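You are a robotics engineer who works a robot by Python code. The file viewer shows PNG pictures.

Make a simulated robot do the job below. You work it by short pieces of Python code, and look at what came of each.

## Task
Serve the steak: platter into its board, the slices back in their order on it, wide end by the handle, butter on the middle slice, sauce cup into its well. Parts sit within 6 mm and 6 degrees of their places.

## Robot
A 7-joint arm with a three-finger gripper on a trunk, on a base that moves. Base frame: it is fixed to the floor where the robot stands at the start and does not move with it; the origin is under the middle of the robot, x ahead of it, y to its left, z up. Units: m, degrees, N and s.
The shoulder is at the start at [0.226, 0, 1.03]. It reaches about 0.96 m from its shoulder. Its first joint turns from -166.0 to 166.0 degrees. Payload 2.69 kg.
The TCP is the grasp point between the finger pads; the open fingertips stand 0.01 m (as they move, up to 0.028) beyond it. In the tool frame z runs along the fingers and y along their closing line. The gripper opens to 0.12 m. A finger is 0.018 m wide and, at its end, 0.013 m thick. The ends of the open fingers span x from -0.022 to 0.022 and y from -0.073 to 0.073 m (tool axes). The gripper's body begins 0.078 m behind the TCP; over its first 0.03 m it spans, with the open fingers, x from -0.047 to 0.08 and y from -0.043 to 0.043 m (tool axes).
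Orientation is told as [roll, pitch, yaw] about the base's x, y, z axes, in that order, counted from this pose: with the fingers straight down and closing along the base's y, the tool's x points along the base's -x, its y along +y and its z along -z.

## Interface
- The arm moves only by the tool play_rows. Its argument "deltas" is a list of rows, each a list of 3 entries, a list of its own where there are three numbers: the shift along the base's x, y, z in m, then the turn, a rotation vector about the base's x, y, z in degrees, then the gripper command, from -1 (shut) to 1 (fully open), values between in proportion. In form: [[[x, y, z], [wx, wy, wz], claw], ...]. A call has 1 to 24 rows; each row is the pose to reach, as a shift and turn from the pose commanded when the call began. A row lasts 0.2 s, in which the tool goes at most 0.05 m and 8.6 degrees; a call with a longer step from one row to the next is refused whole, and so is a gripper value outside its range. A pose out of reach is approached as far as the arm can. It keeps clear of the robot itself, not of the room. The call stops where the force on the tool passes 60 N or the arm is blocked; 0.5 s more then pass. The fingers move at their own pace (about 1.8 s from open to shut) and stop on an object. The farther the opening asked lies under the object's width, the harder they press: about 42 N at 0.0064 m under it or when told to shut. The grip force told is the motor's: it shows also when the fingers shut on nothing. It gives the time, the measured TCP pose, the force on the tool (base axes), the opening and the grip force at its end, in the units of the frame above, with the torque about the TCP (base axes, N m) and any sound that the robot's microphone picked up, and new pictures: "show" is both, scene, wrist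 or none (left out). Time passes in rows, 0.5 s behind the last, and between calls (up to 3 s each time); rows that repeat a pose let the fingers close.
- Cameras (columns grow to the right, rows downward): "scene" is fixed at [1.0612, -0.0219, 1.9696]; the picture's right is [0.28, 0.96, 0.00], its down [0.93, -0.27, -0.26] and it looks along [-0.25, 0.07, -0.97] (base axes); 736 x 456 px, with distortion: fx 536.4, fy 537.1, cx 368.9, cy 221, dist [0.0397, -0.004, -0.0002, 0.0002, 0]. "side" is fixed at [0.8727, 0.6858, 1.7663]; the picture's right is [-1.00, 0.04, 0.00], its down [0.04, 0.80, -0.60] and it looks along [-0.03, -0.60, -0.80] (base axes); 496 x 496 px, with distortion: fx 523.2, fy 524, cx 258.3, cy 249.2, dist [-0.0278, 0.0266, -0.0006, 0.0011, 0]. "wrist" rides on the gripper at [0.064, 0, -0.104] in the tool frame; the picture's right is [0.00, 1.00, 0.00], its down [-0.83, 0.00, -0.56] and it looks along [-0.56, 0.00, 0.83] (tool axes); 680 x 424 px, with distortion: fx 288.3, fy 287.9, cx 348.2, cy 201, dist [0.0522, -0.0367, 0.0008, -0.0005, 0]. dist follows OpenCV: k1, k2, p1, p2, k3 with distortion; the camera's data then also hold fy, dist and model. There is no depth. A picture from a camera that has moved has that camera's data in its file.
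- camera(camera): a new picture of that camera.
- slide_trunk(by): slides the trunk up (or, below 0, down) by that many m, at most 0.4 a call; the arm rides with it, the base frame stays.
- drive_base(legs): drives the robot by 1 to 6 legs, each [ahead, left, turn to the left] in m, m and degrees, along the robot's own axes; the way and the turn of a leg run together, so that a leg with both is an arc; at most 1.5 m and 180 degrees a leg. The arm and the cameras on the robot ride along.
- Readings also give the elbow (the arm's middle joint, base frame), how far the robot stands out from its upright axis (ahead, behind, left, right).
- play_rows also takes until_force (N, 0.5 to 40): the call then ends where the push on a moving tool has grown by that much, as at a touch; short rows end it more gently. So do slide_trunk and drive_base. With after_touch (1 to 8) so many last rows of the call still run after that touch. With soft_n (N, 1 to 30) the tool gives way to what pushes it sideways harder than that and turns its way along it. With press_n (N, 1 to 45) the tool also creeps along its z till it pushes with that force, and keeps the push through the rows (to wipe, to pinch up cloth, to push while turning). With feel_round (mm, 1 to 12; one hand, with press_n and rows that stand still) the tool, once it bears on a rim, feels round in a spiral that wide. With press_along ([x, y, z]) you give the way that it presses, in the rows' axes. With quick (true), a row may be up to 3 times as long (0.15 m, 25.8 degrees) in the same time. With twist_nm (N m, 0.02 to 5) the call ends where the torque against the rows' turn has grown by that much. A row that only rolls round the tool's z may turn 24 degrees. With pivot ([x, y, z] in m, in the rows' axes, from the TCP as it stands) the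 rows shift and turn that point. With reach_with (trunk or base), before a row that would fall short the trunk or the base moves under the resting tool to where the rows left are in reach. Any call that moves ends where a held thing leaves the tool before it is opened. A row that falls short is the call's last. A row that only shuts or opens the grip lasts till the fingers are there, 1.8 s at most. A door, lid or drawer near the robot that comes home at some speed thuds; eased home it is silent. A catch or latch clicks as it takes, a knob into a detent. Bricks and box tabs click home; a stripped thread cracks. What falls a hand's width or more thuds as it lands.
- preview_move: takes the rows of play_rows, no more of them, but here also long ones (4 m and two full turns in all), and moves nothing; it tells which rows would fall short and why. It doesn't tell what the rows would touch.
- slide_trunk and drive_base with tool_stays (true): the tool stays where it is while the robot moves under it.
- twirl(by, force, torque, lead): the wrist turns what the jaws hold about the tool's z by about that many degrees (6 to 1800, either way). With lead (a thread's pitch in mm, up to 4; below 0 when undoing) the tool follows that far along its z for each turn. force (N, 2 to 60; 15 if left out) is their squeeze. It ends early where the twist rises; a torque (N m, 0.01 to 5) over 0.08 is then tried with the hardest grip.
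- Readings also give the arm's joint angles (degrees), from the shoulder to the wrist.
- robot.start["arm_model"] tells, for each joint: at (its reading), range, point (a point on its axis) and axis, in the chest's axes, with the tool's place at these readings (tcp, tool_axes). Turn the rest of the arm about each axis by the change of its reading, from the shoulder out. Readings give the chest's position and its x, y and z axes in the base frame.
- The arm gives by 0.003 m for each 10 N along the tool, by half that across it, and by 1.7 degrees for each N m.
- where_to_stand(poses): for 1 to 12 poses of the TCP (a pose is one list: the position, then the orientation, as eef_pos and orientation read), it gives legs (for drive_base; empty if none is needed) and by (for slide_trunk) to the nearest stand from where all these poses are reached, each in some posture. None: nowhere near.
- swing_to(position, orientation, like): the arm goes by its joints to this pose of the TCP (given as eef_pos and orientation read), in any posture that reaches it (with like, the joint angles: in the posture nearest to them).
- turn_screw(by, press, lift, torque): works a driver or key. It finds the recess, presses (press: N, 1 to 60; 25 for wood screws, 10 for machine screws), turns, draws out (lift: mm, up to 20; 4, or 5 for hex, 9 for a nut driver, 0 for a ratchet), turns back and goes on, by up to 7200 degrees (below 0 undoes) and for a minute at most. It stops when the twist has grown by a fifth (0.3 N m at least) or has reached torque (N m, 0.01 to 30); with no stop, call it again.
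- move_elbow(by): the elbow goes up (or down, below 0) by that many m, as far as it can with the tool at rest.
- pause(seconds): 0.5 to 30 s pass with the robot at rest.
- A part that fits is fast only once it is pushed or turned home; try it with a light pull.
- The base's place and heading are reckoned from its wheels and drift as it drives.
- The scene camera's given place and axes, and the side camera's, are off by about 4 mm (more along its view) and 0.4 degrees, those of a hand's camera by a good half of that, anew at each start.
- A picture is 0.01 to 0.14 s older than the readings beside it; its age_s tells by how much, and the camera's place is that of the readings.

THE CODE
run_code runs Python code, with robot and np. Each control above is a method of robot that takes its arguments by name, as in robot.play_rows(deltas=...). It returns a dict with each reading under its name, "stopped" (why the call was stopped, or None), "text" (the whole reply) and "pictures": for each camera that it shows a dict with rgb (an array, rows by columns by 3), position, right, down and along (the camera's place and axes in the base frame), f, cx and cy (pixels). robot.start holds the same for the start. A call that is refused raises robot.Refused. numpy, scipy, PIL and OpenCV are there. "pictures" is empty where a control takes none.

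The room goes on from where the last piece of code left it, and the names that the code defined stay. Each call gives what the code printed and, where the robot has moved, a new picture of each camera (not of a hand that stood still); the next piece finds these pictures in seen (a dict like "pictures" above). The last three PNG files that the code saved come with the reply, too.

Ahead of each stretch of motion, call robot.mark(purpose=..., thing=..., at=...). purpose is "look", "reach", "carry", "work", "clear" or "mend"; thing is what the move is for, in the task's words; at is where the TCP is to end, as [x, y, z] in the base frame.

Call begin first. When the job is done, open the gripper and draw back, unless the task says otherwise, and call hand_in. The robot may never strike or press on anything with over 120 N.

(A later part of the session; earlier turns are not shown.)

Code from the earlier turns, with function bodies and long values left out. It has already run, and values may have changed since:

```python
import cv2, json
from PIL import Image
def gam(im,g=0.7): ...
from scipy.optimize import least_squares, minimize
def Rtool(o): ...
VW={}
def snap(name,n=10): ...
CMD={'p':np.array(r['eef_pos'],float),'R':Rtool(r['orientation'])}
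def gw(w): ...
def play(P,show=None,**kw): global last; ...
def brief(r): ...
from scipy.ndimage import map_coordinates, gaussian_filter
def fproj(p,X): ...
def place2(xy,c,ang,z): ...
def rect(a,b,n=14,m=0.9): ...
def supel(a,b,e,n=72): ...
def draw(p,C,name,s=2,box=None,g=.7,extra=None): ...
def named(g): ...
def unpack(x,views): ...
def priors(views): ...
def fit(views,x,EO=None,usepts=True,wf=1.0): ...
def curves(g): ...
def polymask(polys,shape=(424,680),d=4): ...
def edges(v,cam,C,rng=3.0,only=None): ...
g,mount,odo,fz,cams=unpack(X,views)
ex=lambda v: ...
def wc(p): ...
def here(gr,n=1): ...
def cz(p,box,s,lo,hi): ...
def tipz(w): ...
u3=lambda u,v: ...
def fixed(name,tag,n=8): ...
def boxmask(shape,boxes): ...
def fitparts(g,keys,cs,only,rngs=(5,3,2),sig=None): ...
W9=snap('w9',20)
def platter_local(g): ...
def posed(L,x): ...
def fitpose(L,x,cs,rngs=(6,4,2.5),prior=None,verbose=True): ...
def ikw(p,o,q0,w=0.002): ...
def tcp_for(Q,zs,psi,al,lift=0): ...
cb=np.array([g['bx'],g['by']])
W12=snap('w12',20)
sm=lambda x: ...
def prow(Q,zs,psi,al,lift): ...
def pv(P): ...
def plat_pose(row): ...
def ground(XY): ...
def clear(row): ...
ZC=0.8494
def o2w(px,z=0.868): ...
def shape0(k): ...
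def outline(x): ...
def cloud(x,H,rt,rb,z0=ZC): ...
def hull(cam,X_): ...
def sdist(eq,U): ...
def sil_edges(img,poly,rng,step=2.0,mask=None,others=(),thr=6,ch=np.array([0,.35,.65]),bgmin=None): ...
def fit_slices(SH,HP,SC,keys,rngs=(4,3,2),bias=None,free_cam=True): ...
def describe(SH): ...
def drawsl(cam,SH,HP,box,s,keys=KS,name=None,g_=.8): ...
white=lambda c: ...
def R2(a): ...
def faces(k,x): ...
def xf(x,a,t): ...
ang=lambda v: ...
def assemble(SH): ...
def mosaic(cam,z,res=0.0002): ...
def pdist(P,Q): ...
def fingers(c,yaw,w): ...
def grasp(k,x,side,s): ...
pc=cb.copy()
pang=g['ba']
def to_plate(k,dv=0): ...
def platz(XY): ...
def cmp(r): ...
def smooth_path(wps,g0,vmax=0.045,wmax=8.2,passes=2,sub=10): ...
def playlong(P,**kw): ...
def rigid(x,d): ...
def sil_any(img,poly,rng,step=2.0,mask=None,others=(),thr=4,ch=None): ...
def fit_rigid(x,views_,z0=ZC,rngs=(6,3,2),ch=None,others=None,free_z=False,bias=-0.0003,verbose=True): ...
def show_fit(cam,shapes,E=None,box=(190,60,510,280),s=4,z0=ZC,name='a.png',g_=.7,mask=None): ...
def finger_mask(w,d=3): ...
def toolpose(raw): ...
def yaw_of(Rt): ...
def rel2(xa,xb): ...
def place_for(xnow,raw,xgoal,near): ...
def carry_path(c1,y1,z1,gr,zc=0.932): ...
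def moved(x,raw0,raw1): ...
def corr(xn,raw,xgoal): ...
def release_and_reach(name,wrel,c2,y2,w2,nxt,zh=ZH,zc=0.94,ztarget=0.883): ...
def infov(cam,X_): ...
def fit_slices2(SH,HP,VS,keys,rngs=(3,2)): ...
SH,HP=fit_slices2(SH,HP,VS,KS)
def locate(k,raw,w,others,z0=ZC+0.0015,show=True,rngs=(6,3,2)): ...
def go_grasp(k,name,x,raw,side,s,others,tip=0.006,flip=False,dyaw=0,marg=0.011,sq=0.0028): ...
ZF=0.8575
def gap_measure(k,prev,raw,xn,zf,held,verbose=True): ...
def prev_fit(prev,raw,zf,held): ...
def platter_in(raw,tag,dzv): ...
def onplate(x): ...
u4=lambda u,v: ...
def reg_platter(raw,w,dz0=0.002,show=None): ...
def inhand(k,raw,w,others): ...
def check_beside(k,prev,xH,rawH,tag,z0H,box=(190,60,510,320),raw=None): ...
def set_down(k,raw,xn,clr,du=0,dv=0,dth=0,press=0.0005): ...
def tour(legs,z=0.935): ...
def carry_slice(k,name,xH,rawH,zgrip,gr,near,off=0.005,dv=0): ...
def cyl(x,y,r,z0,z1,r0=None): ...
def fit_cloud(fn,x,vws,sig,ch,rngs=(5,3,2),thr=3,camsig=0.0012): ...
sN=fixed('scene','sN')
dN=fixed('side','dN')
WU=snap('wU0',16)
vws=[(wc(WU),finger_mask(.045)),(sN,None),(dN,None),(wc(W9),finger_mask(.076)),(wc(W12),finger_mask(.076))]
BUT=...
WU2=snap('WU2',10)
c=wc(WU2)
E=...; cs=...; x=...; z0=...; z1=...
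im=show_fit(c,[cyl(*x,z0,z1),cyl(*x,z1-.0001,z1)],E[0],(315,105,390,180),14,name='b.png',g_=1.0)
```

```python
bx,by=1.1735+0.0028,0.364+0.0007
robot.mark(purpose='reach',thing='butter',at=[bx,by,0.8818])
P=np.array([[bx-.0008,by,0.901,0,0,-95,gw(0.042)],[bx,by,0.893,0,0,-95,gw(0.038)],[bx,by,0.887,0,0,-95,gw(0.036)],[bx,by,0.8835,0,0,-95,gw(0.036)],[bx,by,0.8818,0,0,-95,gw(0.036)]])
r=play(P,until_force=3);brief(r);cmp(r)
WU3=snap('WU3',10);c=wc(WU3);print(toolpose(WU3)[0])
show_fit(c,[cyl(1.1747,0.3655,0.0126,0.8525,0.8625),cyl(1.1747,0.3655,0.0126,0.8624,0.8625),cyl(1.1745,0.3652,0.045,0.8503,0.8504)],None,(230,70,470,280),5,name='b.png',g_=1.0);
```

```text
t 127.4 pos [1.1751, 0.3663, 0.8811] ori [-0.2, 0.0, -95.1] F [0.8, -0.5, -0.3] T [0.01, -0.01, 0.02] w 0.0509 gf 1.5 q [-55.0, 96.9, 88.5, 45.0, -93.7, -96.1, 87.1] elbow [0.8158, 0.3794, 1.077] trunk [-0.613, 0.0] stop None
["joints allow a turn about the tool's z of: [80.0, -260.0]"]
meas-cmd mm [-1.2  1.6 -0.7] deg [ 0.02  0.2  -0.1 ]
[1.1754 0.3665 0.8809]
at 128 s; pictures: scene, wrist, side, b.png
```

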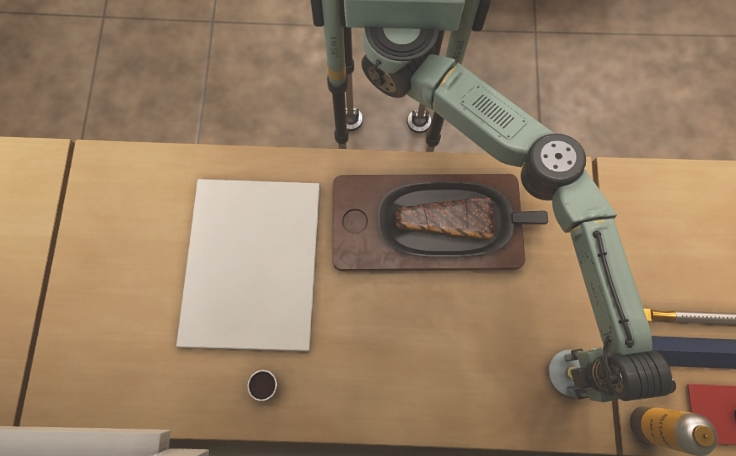

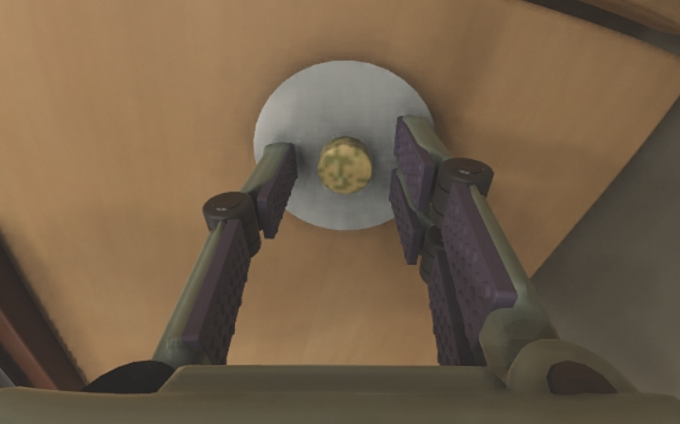

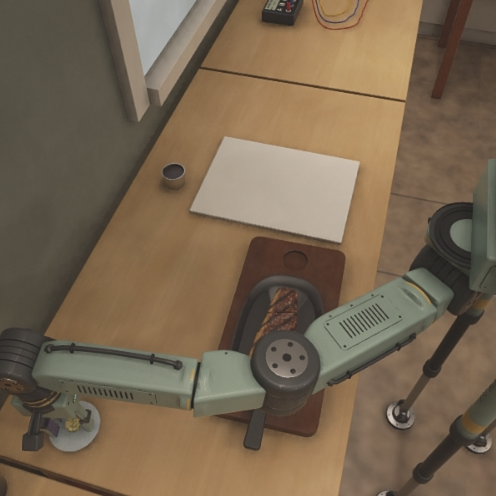

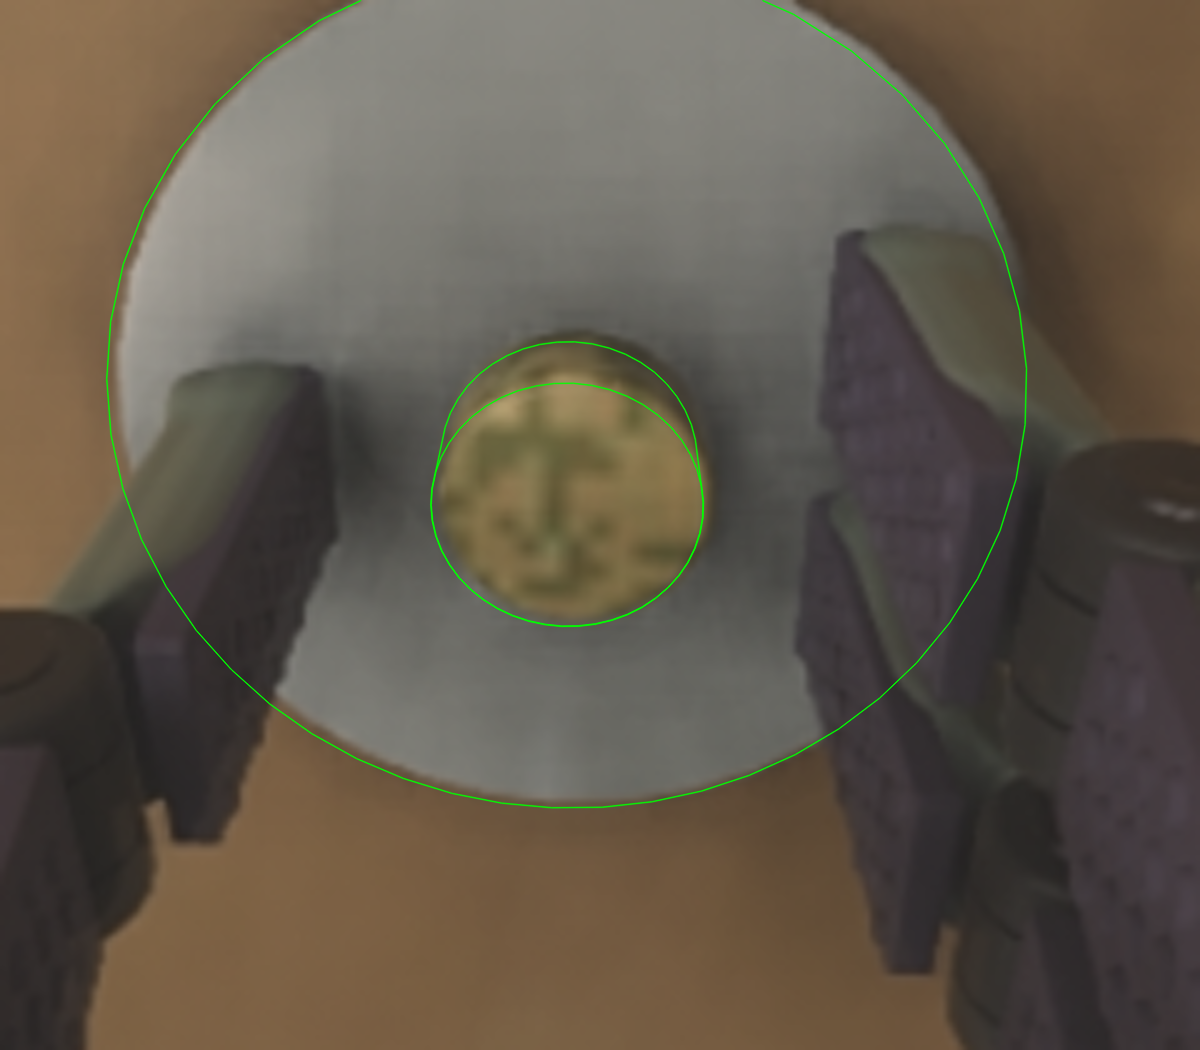

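```python
r_=robot.camera(camera='wrist');print(r_['text'][:400])
WU4=snap('WU4',10);c=wc(WU4);tp,Rt=toolpose(WU4);print(tp)
def but_mask(raw,box):
    f=gaussian_filter(raw['f32'],(.5,.5,0));x0,y0,x1,y1=box
    a=(f[...,0]+f[...,1])/2-f[...,2]
    return a[y0:y1,x0:x1]
def but_fit(raw,x0,z0,z1,rfix=None,mask=None,ch=(.5,.5,-1),sgn=1):
    c=wc(raw);img=gaussian_filter(raw['f32'],(.6,.6,0))@np.array(ch)*sgn;x=np.array(x0,float)
    for rng in(5,3,2):
        P=hull(c,cyl(x[0],x[1],x[2],z0,z1))[0];ce=P.mean(0);U=[]
        for p in P:
            n=(p-ce)/np.linalg.norm(p-ce);ss=np.arange(-rng,rng+.01,.25);q=p+ss[:,None]*n
            if mask is not None and mask[int(p[1]),int(p[0])]:continue
            f=lambda q:map_coordinates(img,[q[:,1],q[:,0]],order=1);pr=f(q-.7*n)-f(q+.7*n);j=np.argmax(pr)
            if j in(0,len(ss)-1) or pr[j]<2:continue
            wv=np.clip(pr-.6*pr[j],0,None);U.append(p+n*(wv@ss/wv.sum()))
        U=np.array(U)
        x=least_squares(lambda x:np.r_[sdist(hull(c,cyl(x[0],x[1],x[2],z0,z1))[1],U)/.6,0 if rfix is None else (x[2]-rfix)/1e-5],x,x_scale=.001,loss='soft_l1').x
    return x,U
for raw in(WU2,WU4):
  for z0 in(0.850,0.8525):
    x,U=but_fit(raw,[1.1745,0.365,0.0125],z0,z0+.01);tp,Rt=toolpose(raw)
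    print(z0,np.round(x,4),len(U),'tool',np.round(Rt.T@(np.r_[x[:2],z0]-tp)*1e3,1))
show_fit(c,[cyl(*x,z0,z0+.01)],U,(230,70,470,280),5,name='b.png',g_=1.0,mask=finger_mask(0.045,0));
```

```text
taken
[1.1754 0.3665 0.8809]
0.85 [1.1746 0.3639 0.0127] 45 tool [-0.8  3.  57.2]
0.8525 [1.1746 0.3649 0.0125] 45 tool [ 0.3  3.  54.7]
0.85 [1.1753 0.3649 0.0127] 46 tool [-1.7  0.2 30.9]
0.8525 [1.1755 0.3661 0.0124] 45 tool [-0.4  0.2 28.4]
at 128 s; pictures: b.png
```

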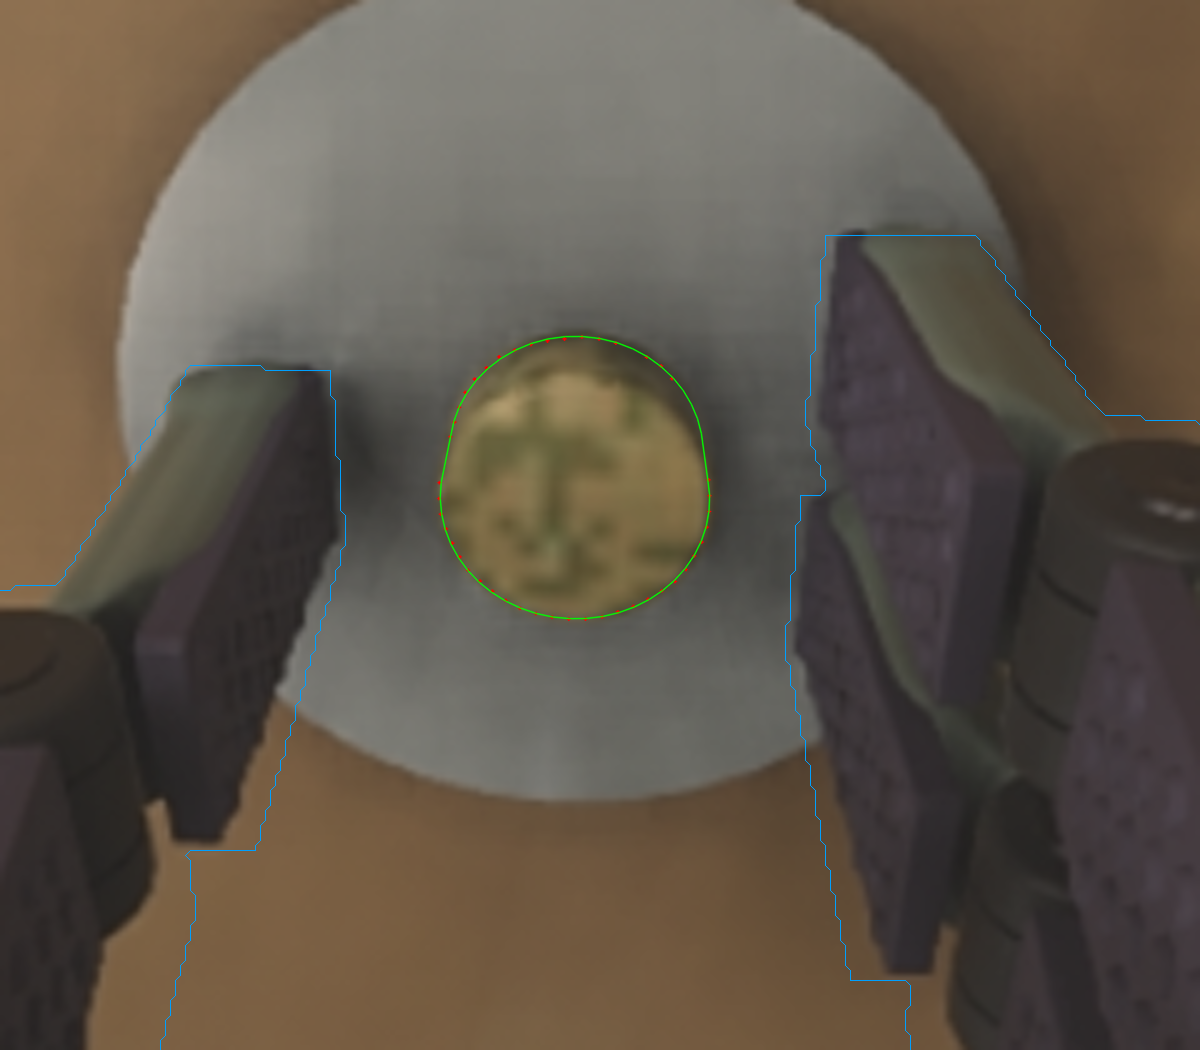

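```python
bx,by=1.1762,0.3637
robot.mark(purpose='reach',thing='butter',at=[bx,by,0.8812])
gb=gw(0.0226)
r=play(np.array([[bx,by,0.8812,0,0,-95,gb]]*4));brief(r);cmp(r)
WU5=snap('WU5',10);c=wc(WU5);tp,Rt=toolpose(WU5);print(tp)
show_fit(c,[],None,(260,90,440,250),6,name='b.png',g_=1.0,mask=finger_mask(0.024,0));
```

```text
t 128.4 pos [1.175, 0.3637, 0.8811] ori [-0.2, 0.0, -95.1] F [0.8, -0.1, 0.3] T [-0.01, 0.0, 0.02] w 0.0252 gf 7.5 q [-54.8, 96.9, 88.5, 44.8, -93.7, -96.1, 87.1] elbow [0.8182, 0.3778, 1.0783] trunk [-0.613, 0.0] stop None
['mean force: [0.34, -0.21, 0.19]', "joints allow a turn about the tool's z of: [80.0, -260.0]"]
meas-cmd mm [-1.2  0.  -0.1] deg [ 0.02  0.2  -0.1 ]
[1.1762 0.3632 0.8813]
at 128 s; pictures: scene, wrist, side, b.png
```

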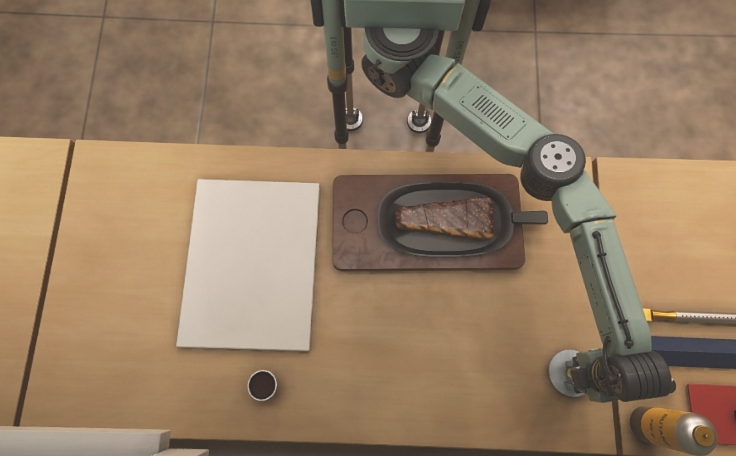

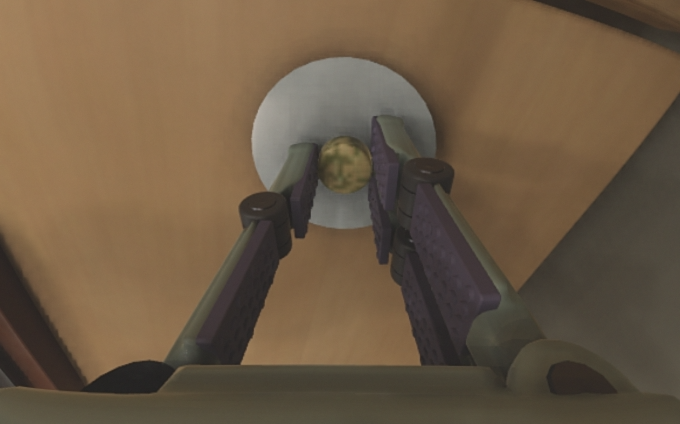

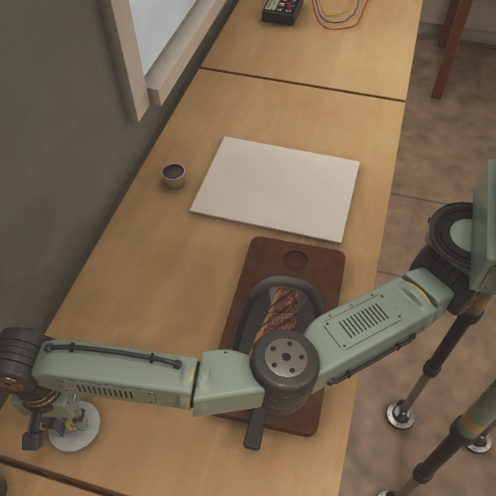

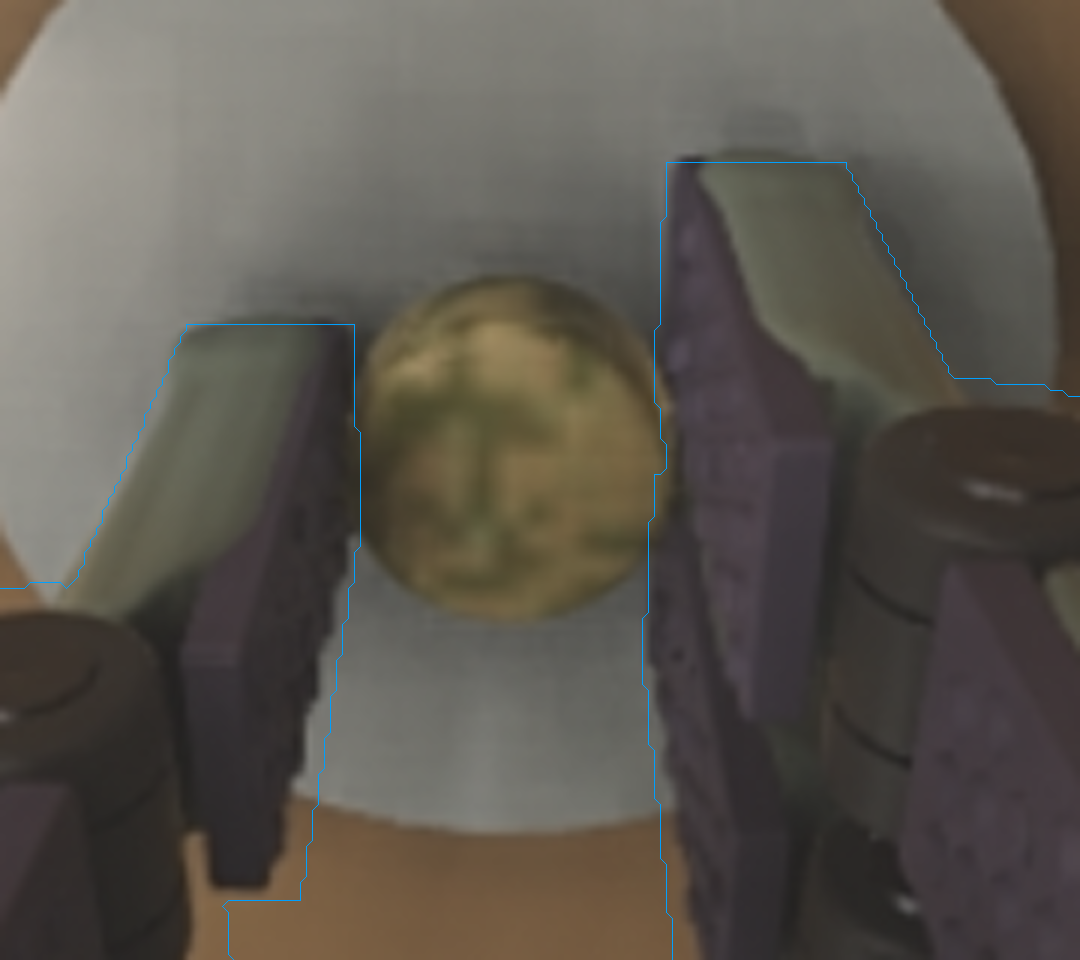

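```python
fm=finger_mask(0.0245,2)
x,U=but_fit(WU5,[1.1755,0.3635,0.0127],0.8505,0.8605,rfix=0.0127,mask=fm);tp,Rt=toolpose(WU5)
BT=Rt.T@(np.r_[x[:2],0.8505]-tp);print(np.round(BT*1e3,1),len(U))
print(HP,pc,cb,np.degrees(pang))
for k in range(7):
    try: print(k,np.round(to_plate(k),4))
    except Exception as e: print(k,e);break
print(list(VW)[-30:])
for k in list(VW)[-30:]:
    try:print(k,np.round(toolpose(VW[k])[0],3),round(yaw_of(toolpose(VW[k])[1]),1))
    except Exception as e:print(k,e)
for y in(-105,-60,-30):
    P=smooth_path([([1.1762,0.3637,0.905],-95),([1.14,0.349,0.945],-95+(y+95)*.1),([*(pc+[.04,.016]),0.945],y-(y+95)*.1),([*pc,0.934],y)],gb)
    print(y,len(P),pv(P))
```

```text
[-1.2  0.2 30.8] 32
[0.0308 0.0094 0.0099] [0.8081 0.2164] [0.8081 0.2164] 74.52594809606545
0 0
['wE2', 'set_E', 'rel_fifth slice', 'wD0', 'wD1', 'wD2', 'set_D', 'rel_middle slice', 'wC0', 'wC1', 'wC2', 'set_C', 'rel_third slice', 'wB0', 'wB1', 'wB2', 'set_B', 'rel_second slice', 'wA0', 'wA1', 'wA2', 'set_A', 'sN', 'dN', 'rel_wide end slice', 'wU0', 'WU2', 'WU3', 'WU4', 'WU5']
wE2 [0.804 0.198 0.892] -100.0
set_E [0.801 0.193 0.89 ] -99.5
rel_fifth slice [0.8   0.193 0.928] -99.5
wD0 [ 0.878 -0.154  0.93 ] -69.5
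wD1 [ 0.876 -0.154  0.883] -69.5
wD2 [0.81  0.223 0.892] -99.5
set_D [0.808 0.215 0.892] -98.7
rel_middle slice [0.808 0.215 0.929] -98.7
wC0 [ 0.885 -0.319  0.929] 172.8
wC1 [ 0.886 -0.319  0.879] 170.6
wC2 [0.819 0.256 0.893] -114.1
set_C [0.816 0.249 0.888] -113.6
rel_third slice [0.814 0.249 0.927] -113.0
wB0 [ 0.708 -0.18   0.924] -68.3
wB1 [ 0.711 -0.179  0.881] -67.8
wB2 [0.829 0.287 0.891] 80.1
set_B [0.827 0.28  0.89 ] 80.6
rel_second slice [0.829 0.283 0.926] 81.1
wA0 [ 0.725 -0.275  0.926] 57.3
wA1 [ 0.725 -0.277  0.885] 56.7
wA2 [0.832 0.299 0.896] -109.7
set_A [0.831 0.294 0.894] -109.6
sN [ 1.027 -0.012  1.853] -16.3
dN [0.87  0.609 1.671] 87.4
rel_wide end slice [0.831 0.293 0.928] -109.6
wU0 [1.172 0.365 0.907] -95.1
WU2 [1.172 0.365 0.907] -95.1
WU3 [1.175 0.366 0.881] -95.0
WU4 [1.175 0.366 0.881] -95.0
WU5 [1.176 0.363 0.881] -95.0
-105 11 every row is in reach
-60 11 every row is in reach
-30 11 every row is in reach
at 128 s; pictures: scene, wrist, side
```

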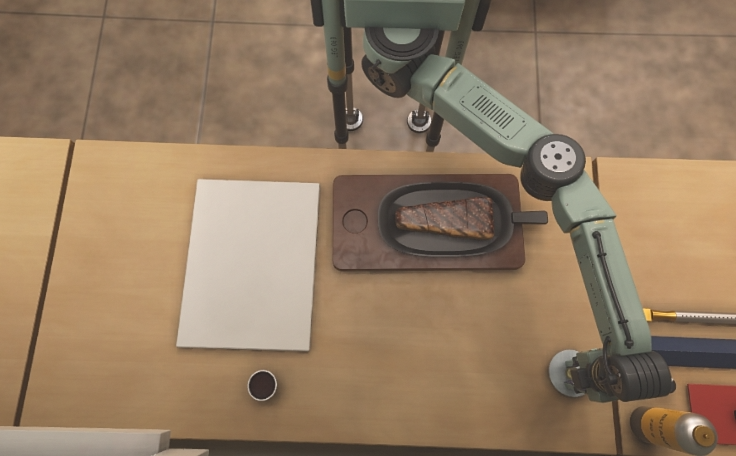

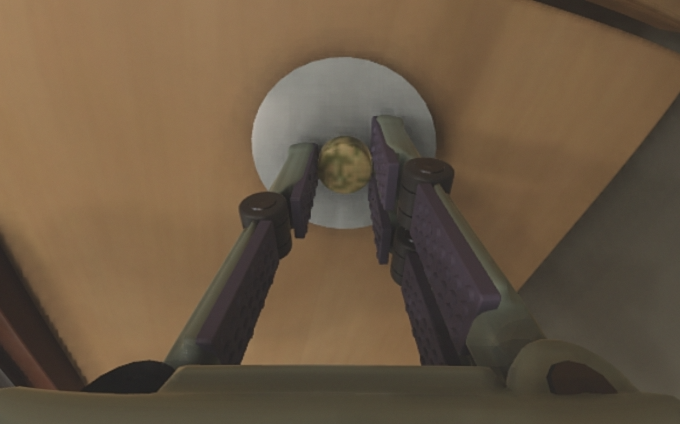

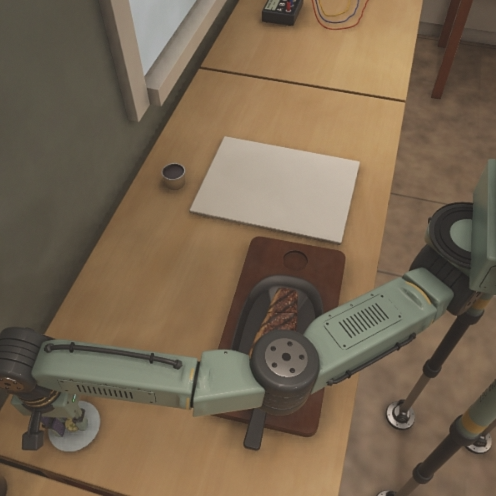

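```python
OD=outline(to_plate('D'))[0];print(np.round((OD-pc)@R2(pang)*1e3,1))
YB=-60
Rb=Rtool([0,0,YB]);tb=pc-(Rb@BT)[:2];print(tb)
robot.mark(purpose='carry',thing='butter',at=[float(tb[0]),float(tb[1]),0.9195])
P=smooth_path([([1.1762,0.3637,0.903],-95,None,0.02),([1.135,0.347,0.946],-91),([*(tb+[.035,.014]),0.946],YB-3),([*tb,0.932],YB,None,0.025)],gb)
t_=pv(P);print(len(P),t_);assert t_.startswith('every')
r=play(P);brief(r);cmp(r)
WU6=snap('WU6',10);tp,Rt=toolpose(WU6);print(tp)
cR,dR=reg_platter(WU6,0.025)
show_fit(cR,[to_plate(k) for k in 'ABCDEFG'],None,(130,0,560,330),3,z0=0.8575,name='a.png',g_=.7);
```

```text
[[  7.6 -37.1]
 [ 23.6  36.2]
 [  5.5  35. ]
 [-12.6  32.8]
 [-14.7 -33.8]
 [ -3.5 -35.4]]
[0.8073 0.2174]
13 every row is in reach
t 131.5 pos [0.8083, 0.2168, 0.9325] ori [0.3, 0.2, -60.2] F [0.1, 0.1, -1.4] T [-0.01, -0.02, 0.0] w 0.0252 gf 7.7 q [-96.4, 107.3, 70.2, 137.7, -115.8, -90.0, -1.8] elbow [0.6097, 0.5175, 1.1531] trunk [-0.613, 0.0] stop None
["joints allow a turn about the tool's z of: [180.0, -20.0]"]
meas-cmd mm [ 1.  -0.6  0.5] deg [ 0.32 -0.16 -0.2 ]
[0.8085 0.2163 0.9323]
view shift on platter mm [ 0.2  0.9 -4.2] deg 0.2 n 64 rms 0.62
at 131 s; pictures: scene, wrist, side, a.png
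```

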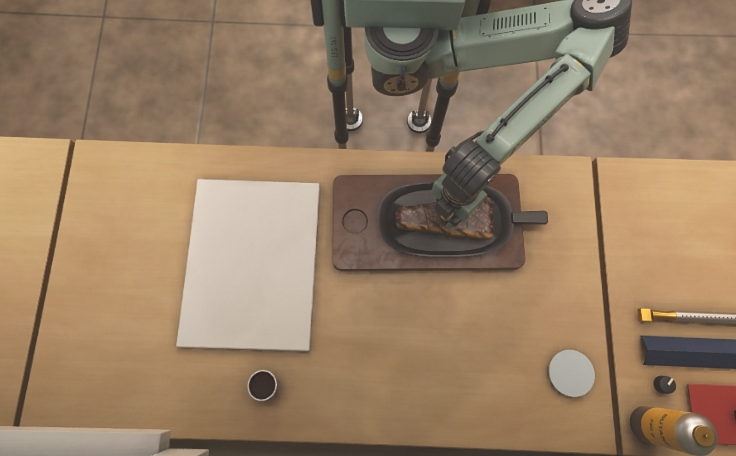

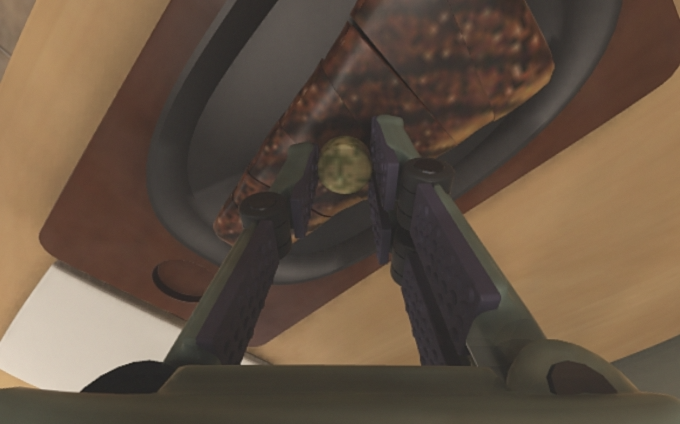

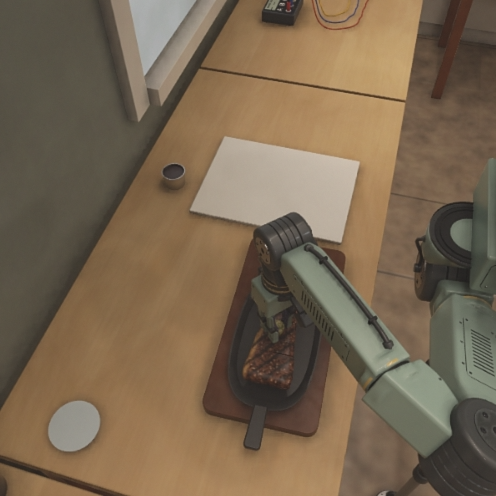

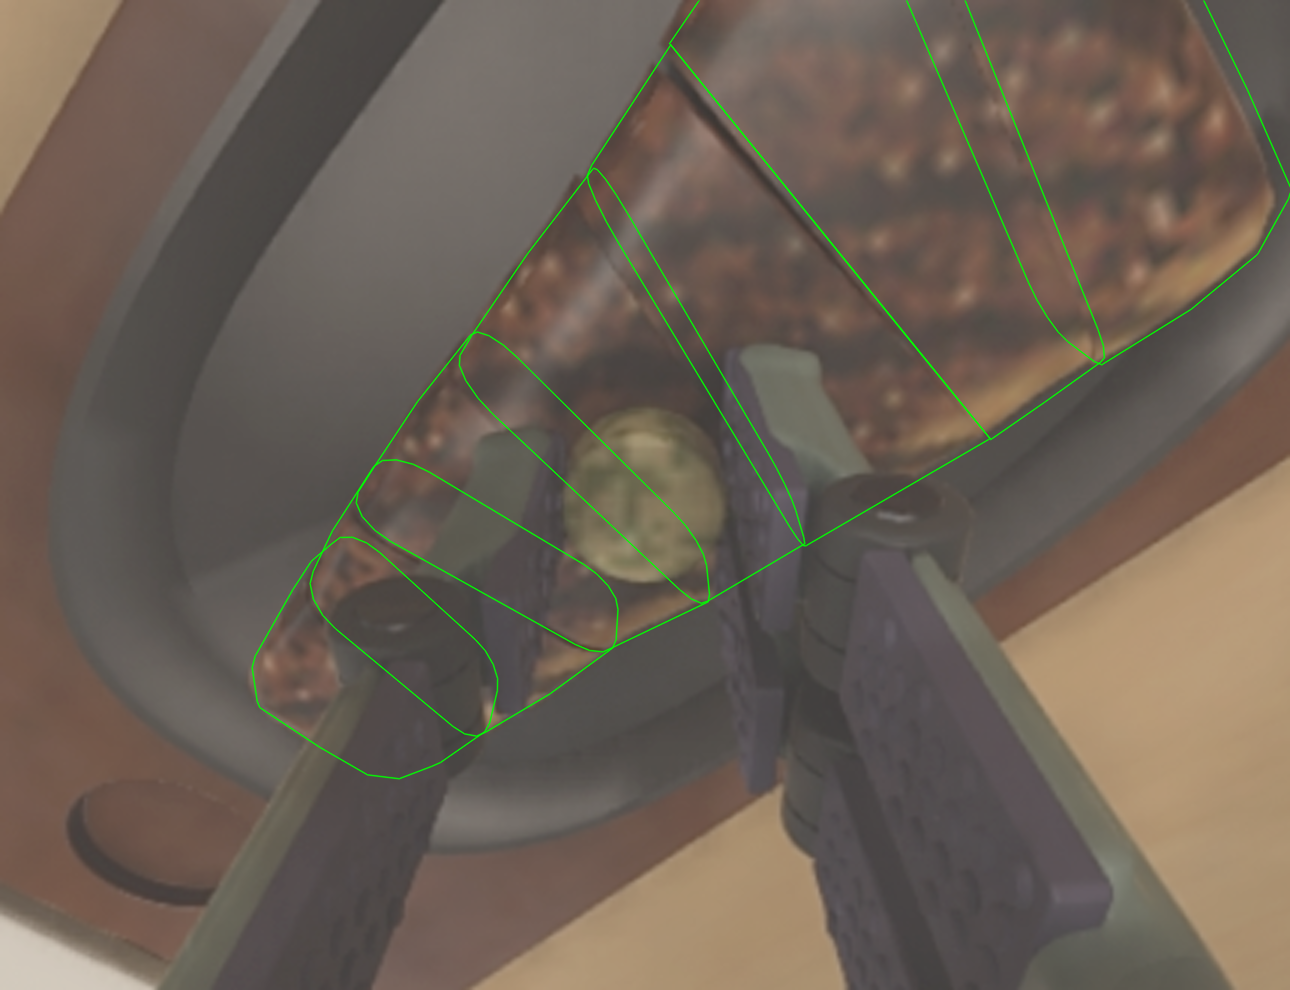

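```python
fm=finger_mask(0.0245,2)
z0=tp[2]-0.0308
x,U=but_fit(WU6,[*(tp+Rt@BT)[:2],0.0127],z0,z0+.01,rfix=0.0127,mask=fm,ch=(-.6,1,-.4))
BT2=Rt.T@(np.r_[x[:2],z0]-tp);print('butter in tool',np.round(BT2*1e3,1),len(U))
bpos=(tp+dR[:3]+Rt@BT)
print('butter on platter mm',np.round((bpos[:2]-pc)@R2(pang)*1e3,1),bpos[2])
def area_c(P):
    x,y=P.T;cr=x*np.roll(y,-1)-np.roll(x,-1)*y;return np.array([((x+np.roll(x,-1))*cr).sum(),((y+np.roll(y,-1))*cr).sum()])/(3*cr.sum())
print('D centroid',np.round(area_c((OD-pc)@R2(pang))*1e3,1))
top=lambda k,z:np.c_[outline(to_plate(k))[0],np.full(len(outline(to_plate(k))[0]),z)]
show_fit(cR,[top(k,0.8875) for k in 'BCDE']+[cyl(bpos[0],bpos[1],.0127,.8874,.8875)],U,(240,10,480,240),5,name='a.png',g_=.6);
im=cv2.resize(gam(WU6['rgb'],.6)[10:240,240:480],None,fx=5,fy=5,interpolation=cv2.INTER_CUBIC);Image.fromarray(im).save('b.png')
```

```text
butter in tool [-1.3 -0.1 30.8] 22
butter on platter mm [-0.4 -0.6] 0.8972732084172489
D centroid [1.6 2.3]
at 131 s; pictures: a.png, b.png
```

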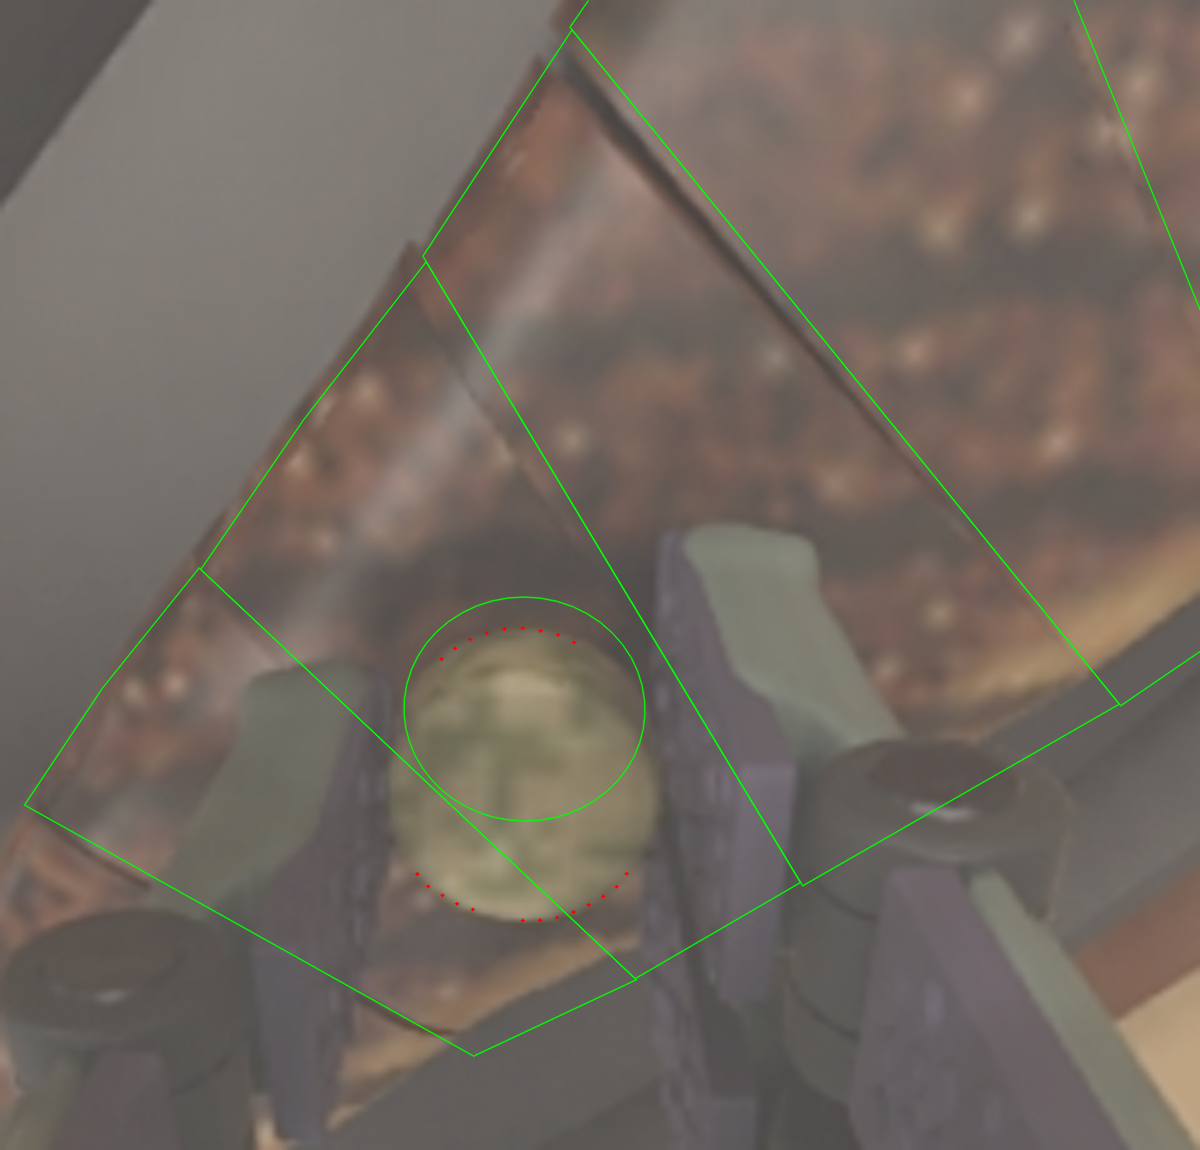

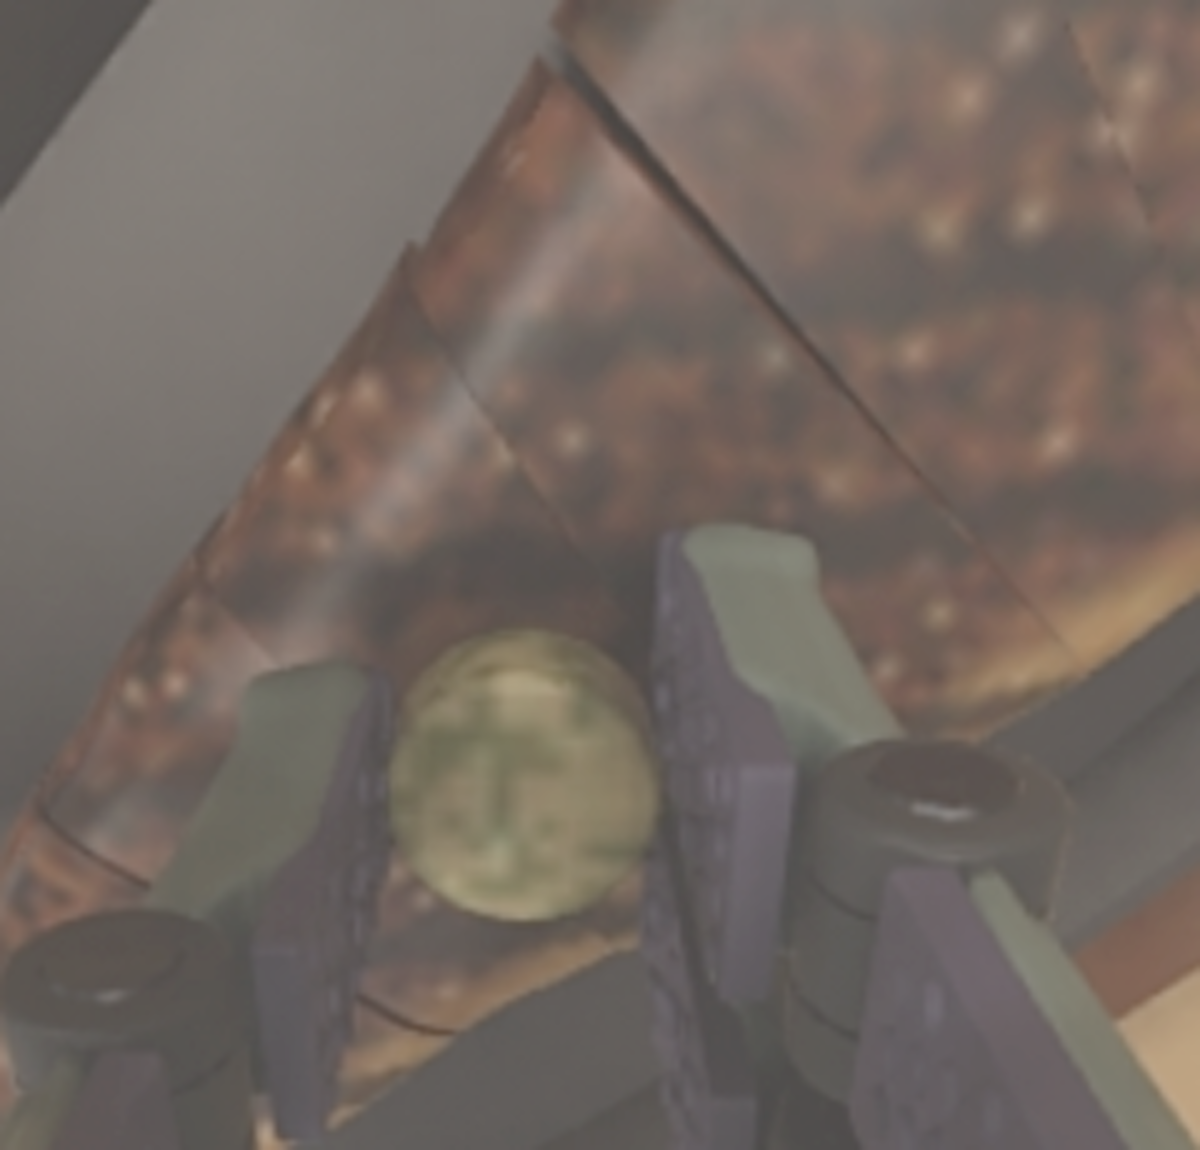

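```python
tb2=tb+R2(pang)@np.array([0.0006,0.0014])
robot.mark(purpose='carry',thing='butter',at=[float(tb2[0]),float(tb2[1]),0.92])
zs=[0.928,0.925]+list(np.arange(0.924,0.9135,-0.001))
r=play(np.array([[*tb2,z,0,0,YB,gb] for z in zs]),until_force=1.8);brief(r);print(r['text'])
WU7=snap('WU7',10);tp,Rt=toolpose(WU7);print(tp)
cR,dR=reg_platter(WU7,0.025)
z0=tp[2]-0.0308
x,U=but_fit(WU7,[*(tp+Rt@BT)[:2],0.0127],z0,z0+.01,rfix=0.0127,mask=fm,ch=(-.6,1,-.4))
print('butter in tool',np.round(Rt.T@(np.r_[x[:2],z0]-tp)*1e3,1),len(U))
bpos=(tp+dR[:3]+Rt@BT)
print('butter on platter mm',np.round((bpos[:2]-pc)@R2(pang)*1e3,1),bpos[2])
im=cv2.resize(gam(WU7['rgb'],.6)[10:240,240:480],None,fx=5,fy=5,interpolation=cv2.INTER_CUBIC);Image.fromarray(im).save('b.png')
```

```text
STOPPED stopped in row 6: the force on the tool changed by as much as was asked; the commanded pose now lies on the row's line, as far along as the tool got
t 133.2 pos [0.8069, 0.2172, 0.9229] ori [0.0, 0.1, -60.3] F [-0.1, 0.3, 1.3] T [0.02, 0.04, -0.02] w 0.0252 gf 7.3 q [-96.8, 106.5, 71.4, 138.5, -114.6, -89.6, -1.9] elbow [0.6083, 0.5236, 1.1478] trunk [-0.611, 0.002] stop stopped in row 6: the force on the tool changed by as much as was asked; the commanded pose now lies on the row's line, as far along as the tool got
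["joints allow a turn about the tool's z of: [180.0, -30.0]", "stopped in row 6: the force on the tool changed by as much as was asked; the commanded pose now lies on the row's line, as far along as the tool got"]
clock: 133.2
eef_pos: [0.8069, 0.2172, 0.9229]
orientation: [0.0, 0.1, -60.3]
force: [-0.1, 0.3, 1.3]
ft_torque: [0.02, 0.04, -0.02]
grip_width: 0.0252
grasp_force: 7.3
joint angles: [-96.8, 106.5, 71.4, 138.5, -114.6, -89.6, -1.9]
elbow: [0.6083, 0.5236, 1.1478]
joints allow a turn about the tool's z of: [180.0, -30.0]
trunk travel left (down, up): [-0.611, 0.002]
robot x, y, heading: [0.2929, 0.2646, -17.9]
stands out: [0.55, 0.306, 0.42, 0.306]
chest position: [0.4151, 0.2211, 1.0347]
chest axes: [[0.9521, -0.3058, 0.0], [0.3058, 0.9521, 0.0], [0.0, 0.0, 1.0]]
stopped in row 6: the force on the tool changed by as much as was asked; the commanded pose now lies on the row's line, as far along as the tool got
[0.8063 0.2166 0.924 ]
view shift on platter mm [ 1.6  0.4 -4.6] deg 0.21 n 63 rms 0.63
butter in tool [-1.7 -0.  30.8] 15
butter on platter mm [0.6 1.3] 0.8886639343396063
at 133 s; pictures: scene, wrist, side, b.png
```

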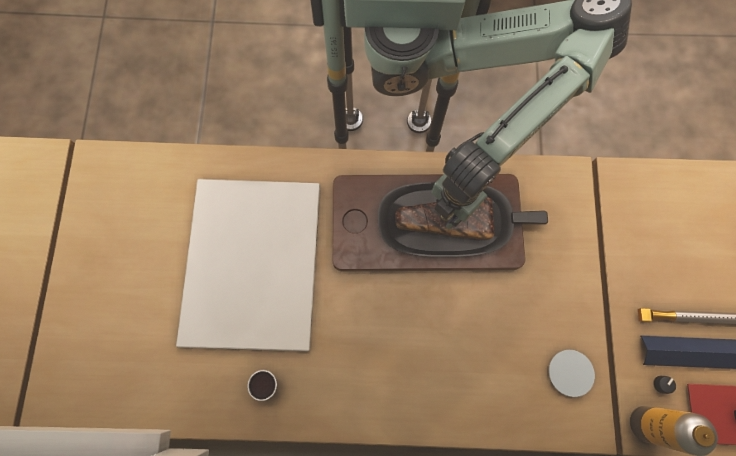

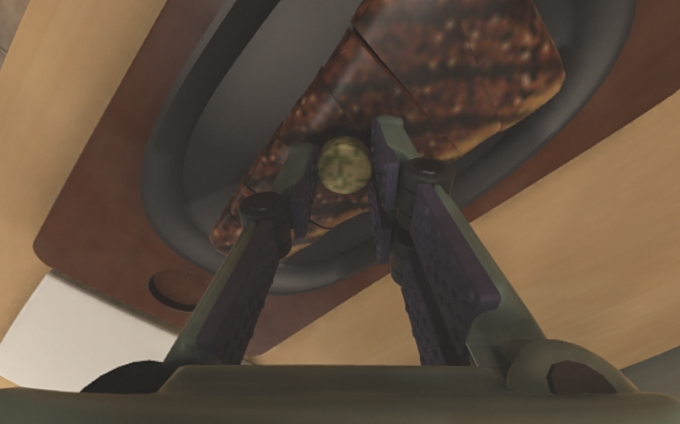

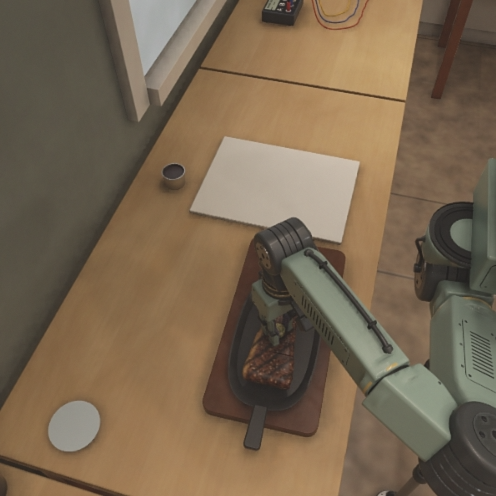

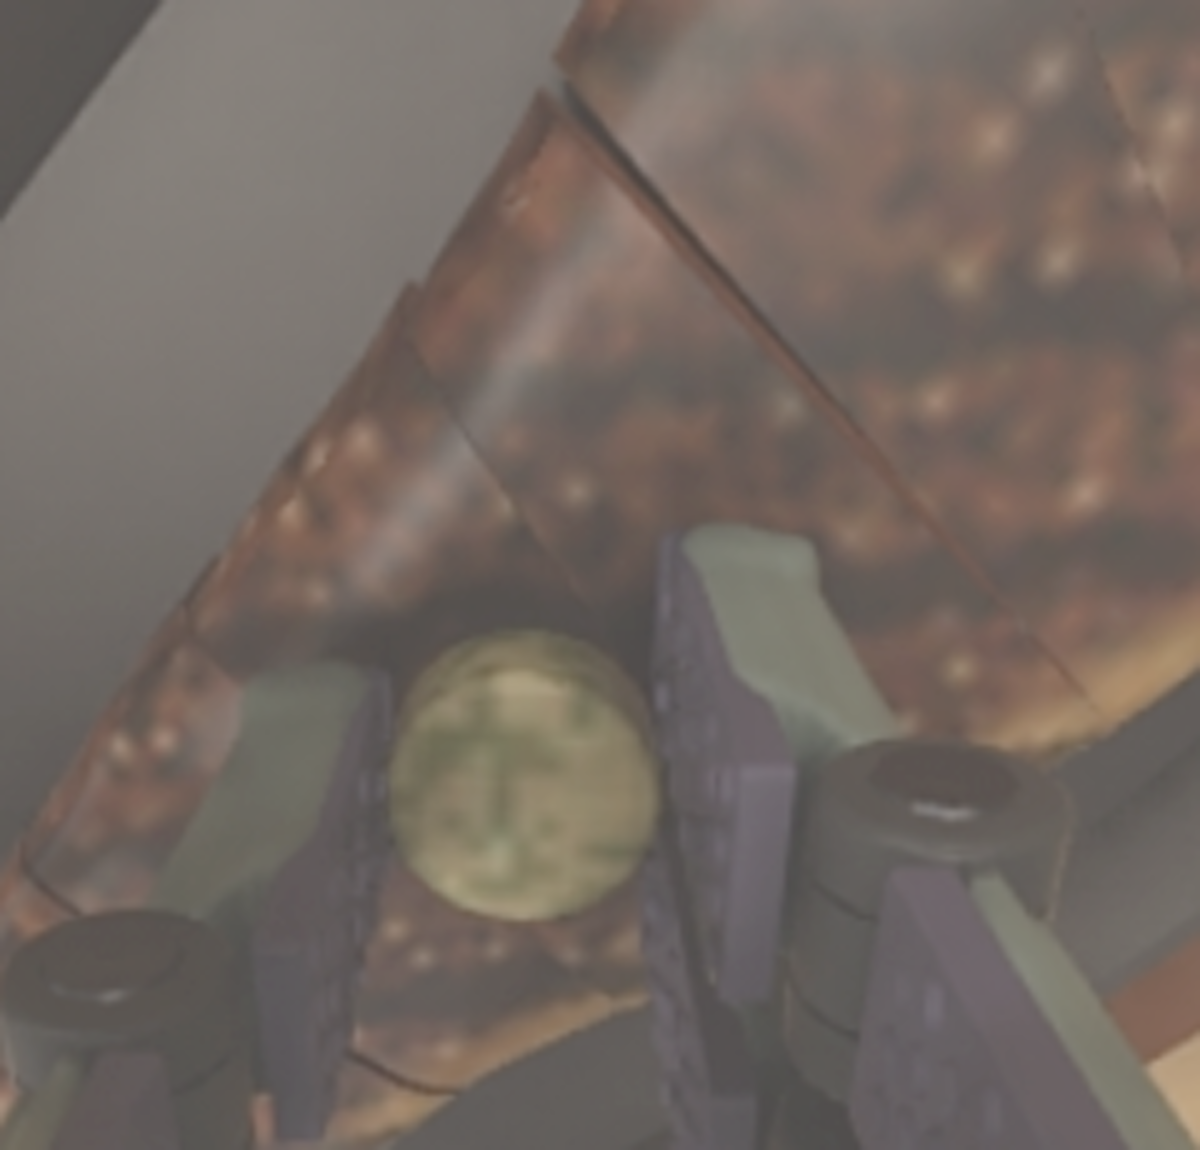

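```python
sC=fixed('scene','sC',12);dC=fixed('side','dC',12)
cupc=np.array([[g['ux'],g['uy'],0.865]])
ims=[]
for c_ in(sC,dC):
    u=fproj(c_,cupc)[0].astype(int);box=(u[0]-28,u[1]-28,u[0]+28,u[1]+28)
    ims.append(draw(c_,{},None,12,box,g=.8))
Image.fromarray(np.hstack(ims)).save('a.png')
# earlier wrist views that show the cup
best=[]
for k,v in VW.items():
    try:
        if v['rgb'].shape[:2]!=(424,680):continue
        c_=wc(v);d=cupc[0]-c_['position']
        if d@c_['along']<0.5*np.linalg.norm(d):continue
        u=fproj(c_,cupc)[0]
        if 10<u[0]<670 and 10<u[1]<360:best.append((round(np.linalg.norm(d),3),k,np.round(u)))
    except Exception as e:print(k,e)
print(sorted(best))
```

```text
[(np.float64(0.249), 'wD1', array([512., 332.])), (np.float64(0.273), 'wD0', array([483., 278.])), (np.float64(0.386), 'wA0', array([100., 338.])), (np.float64(0.392), 'wB0', array([657., 317.])), (np.float64(0.475), 'w2', array([359., 325.])), (np.float64(0.586), 'w1', array([350., 329.]))]
at 133 s; pictures: a.png
```

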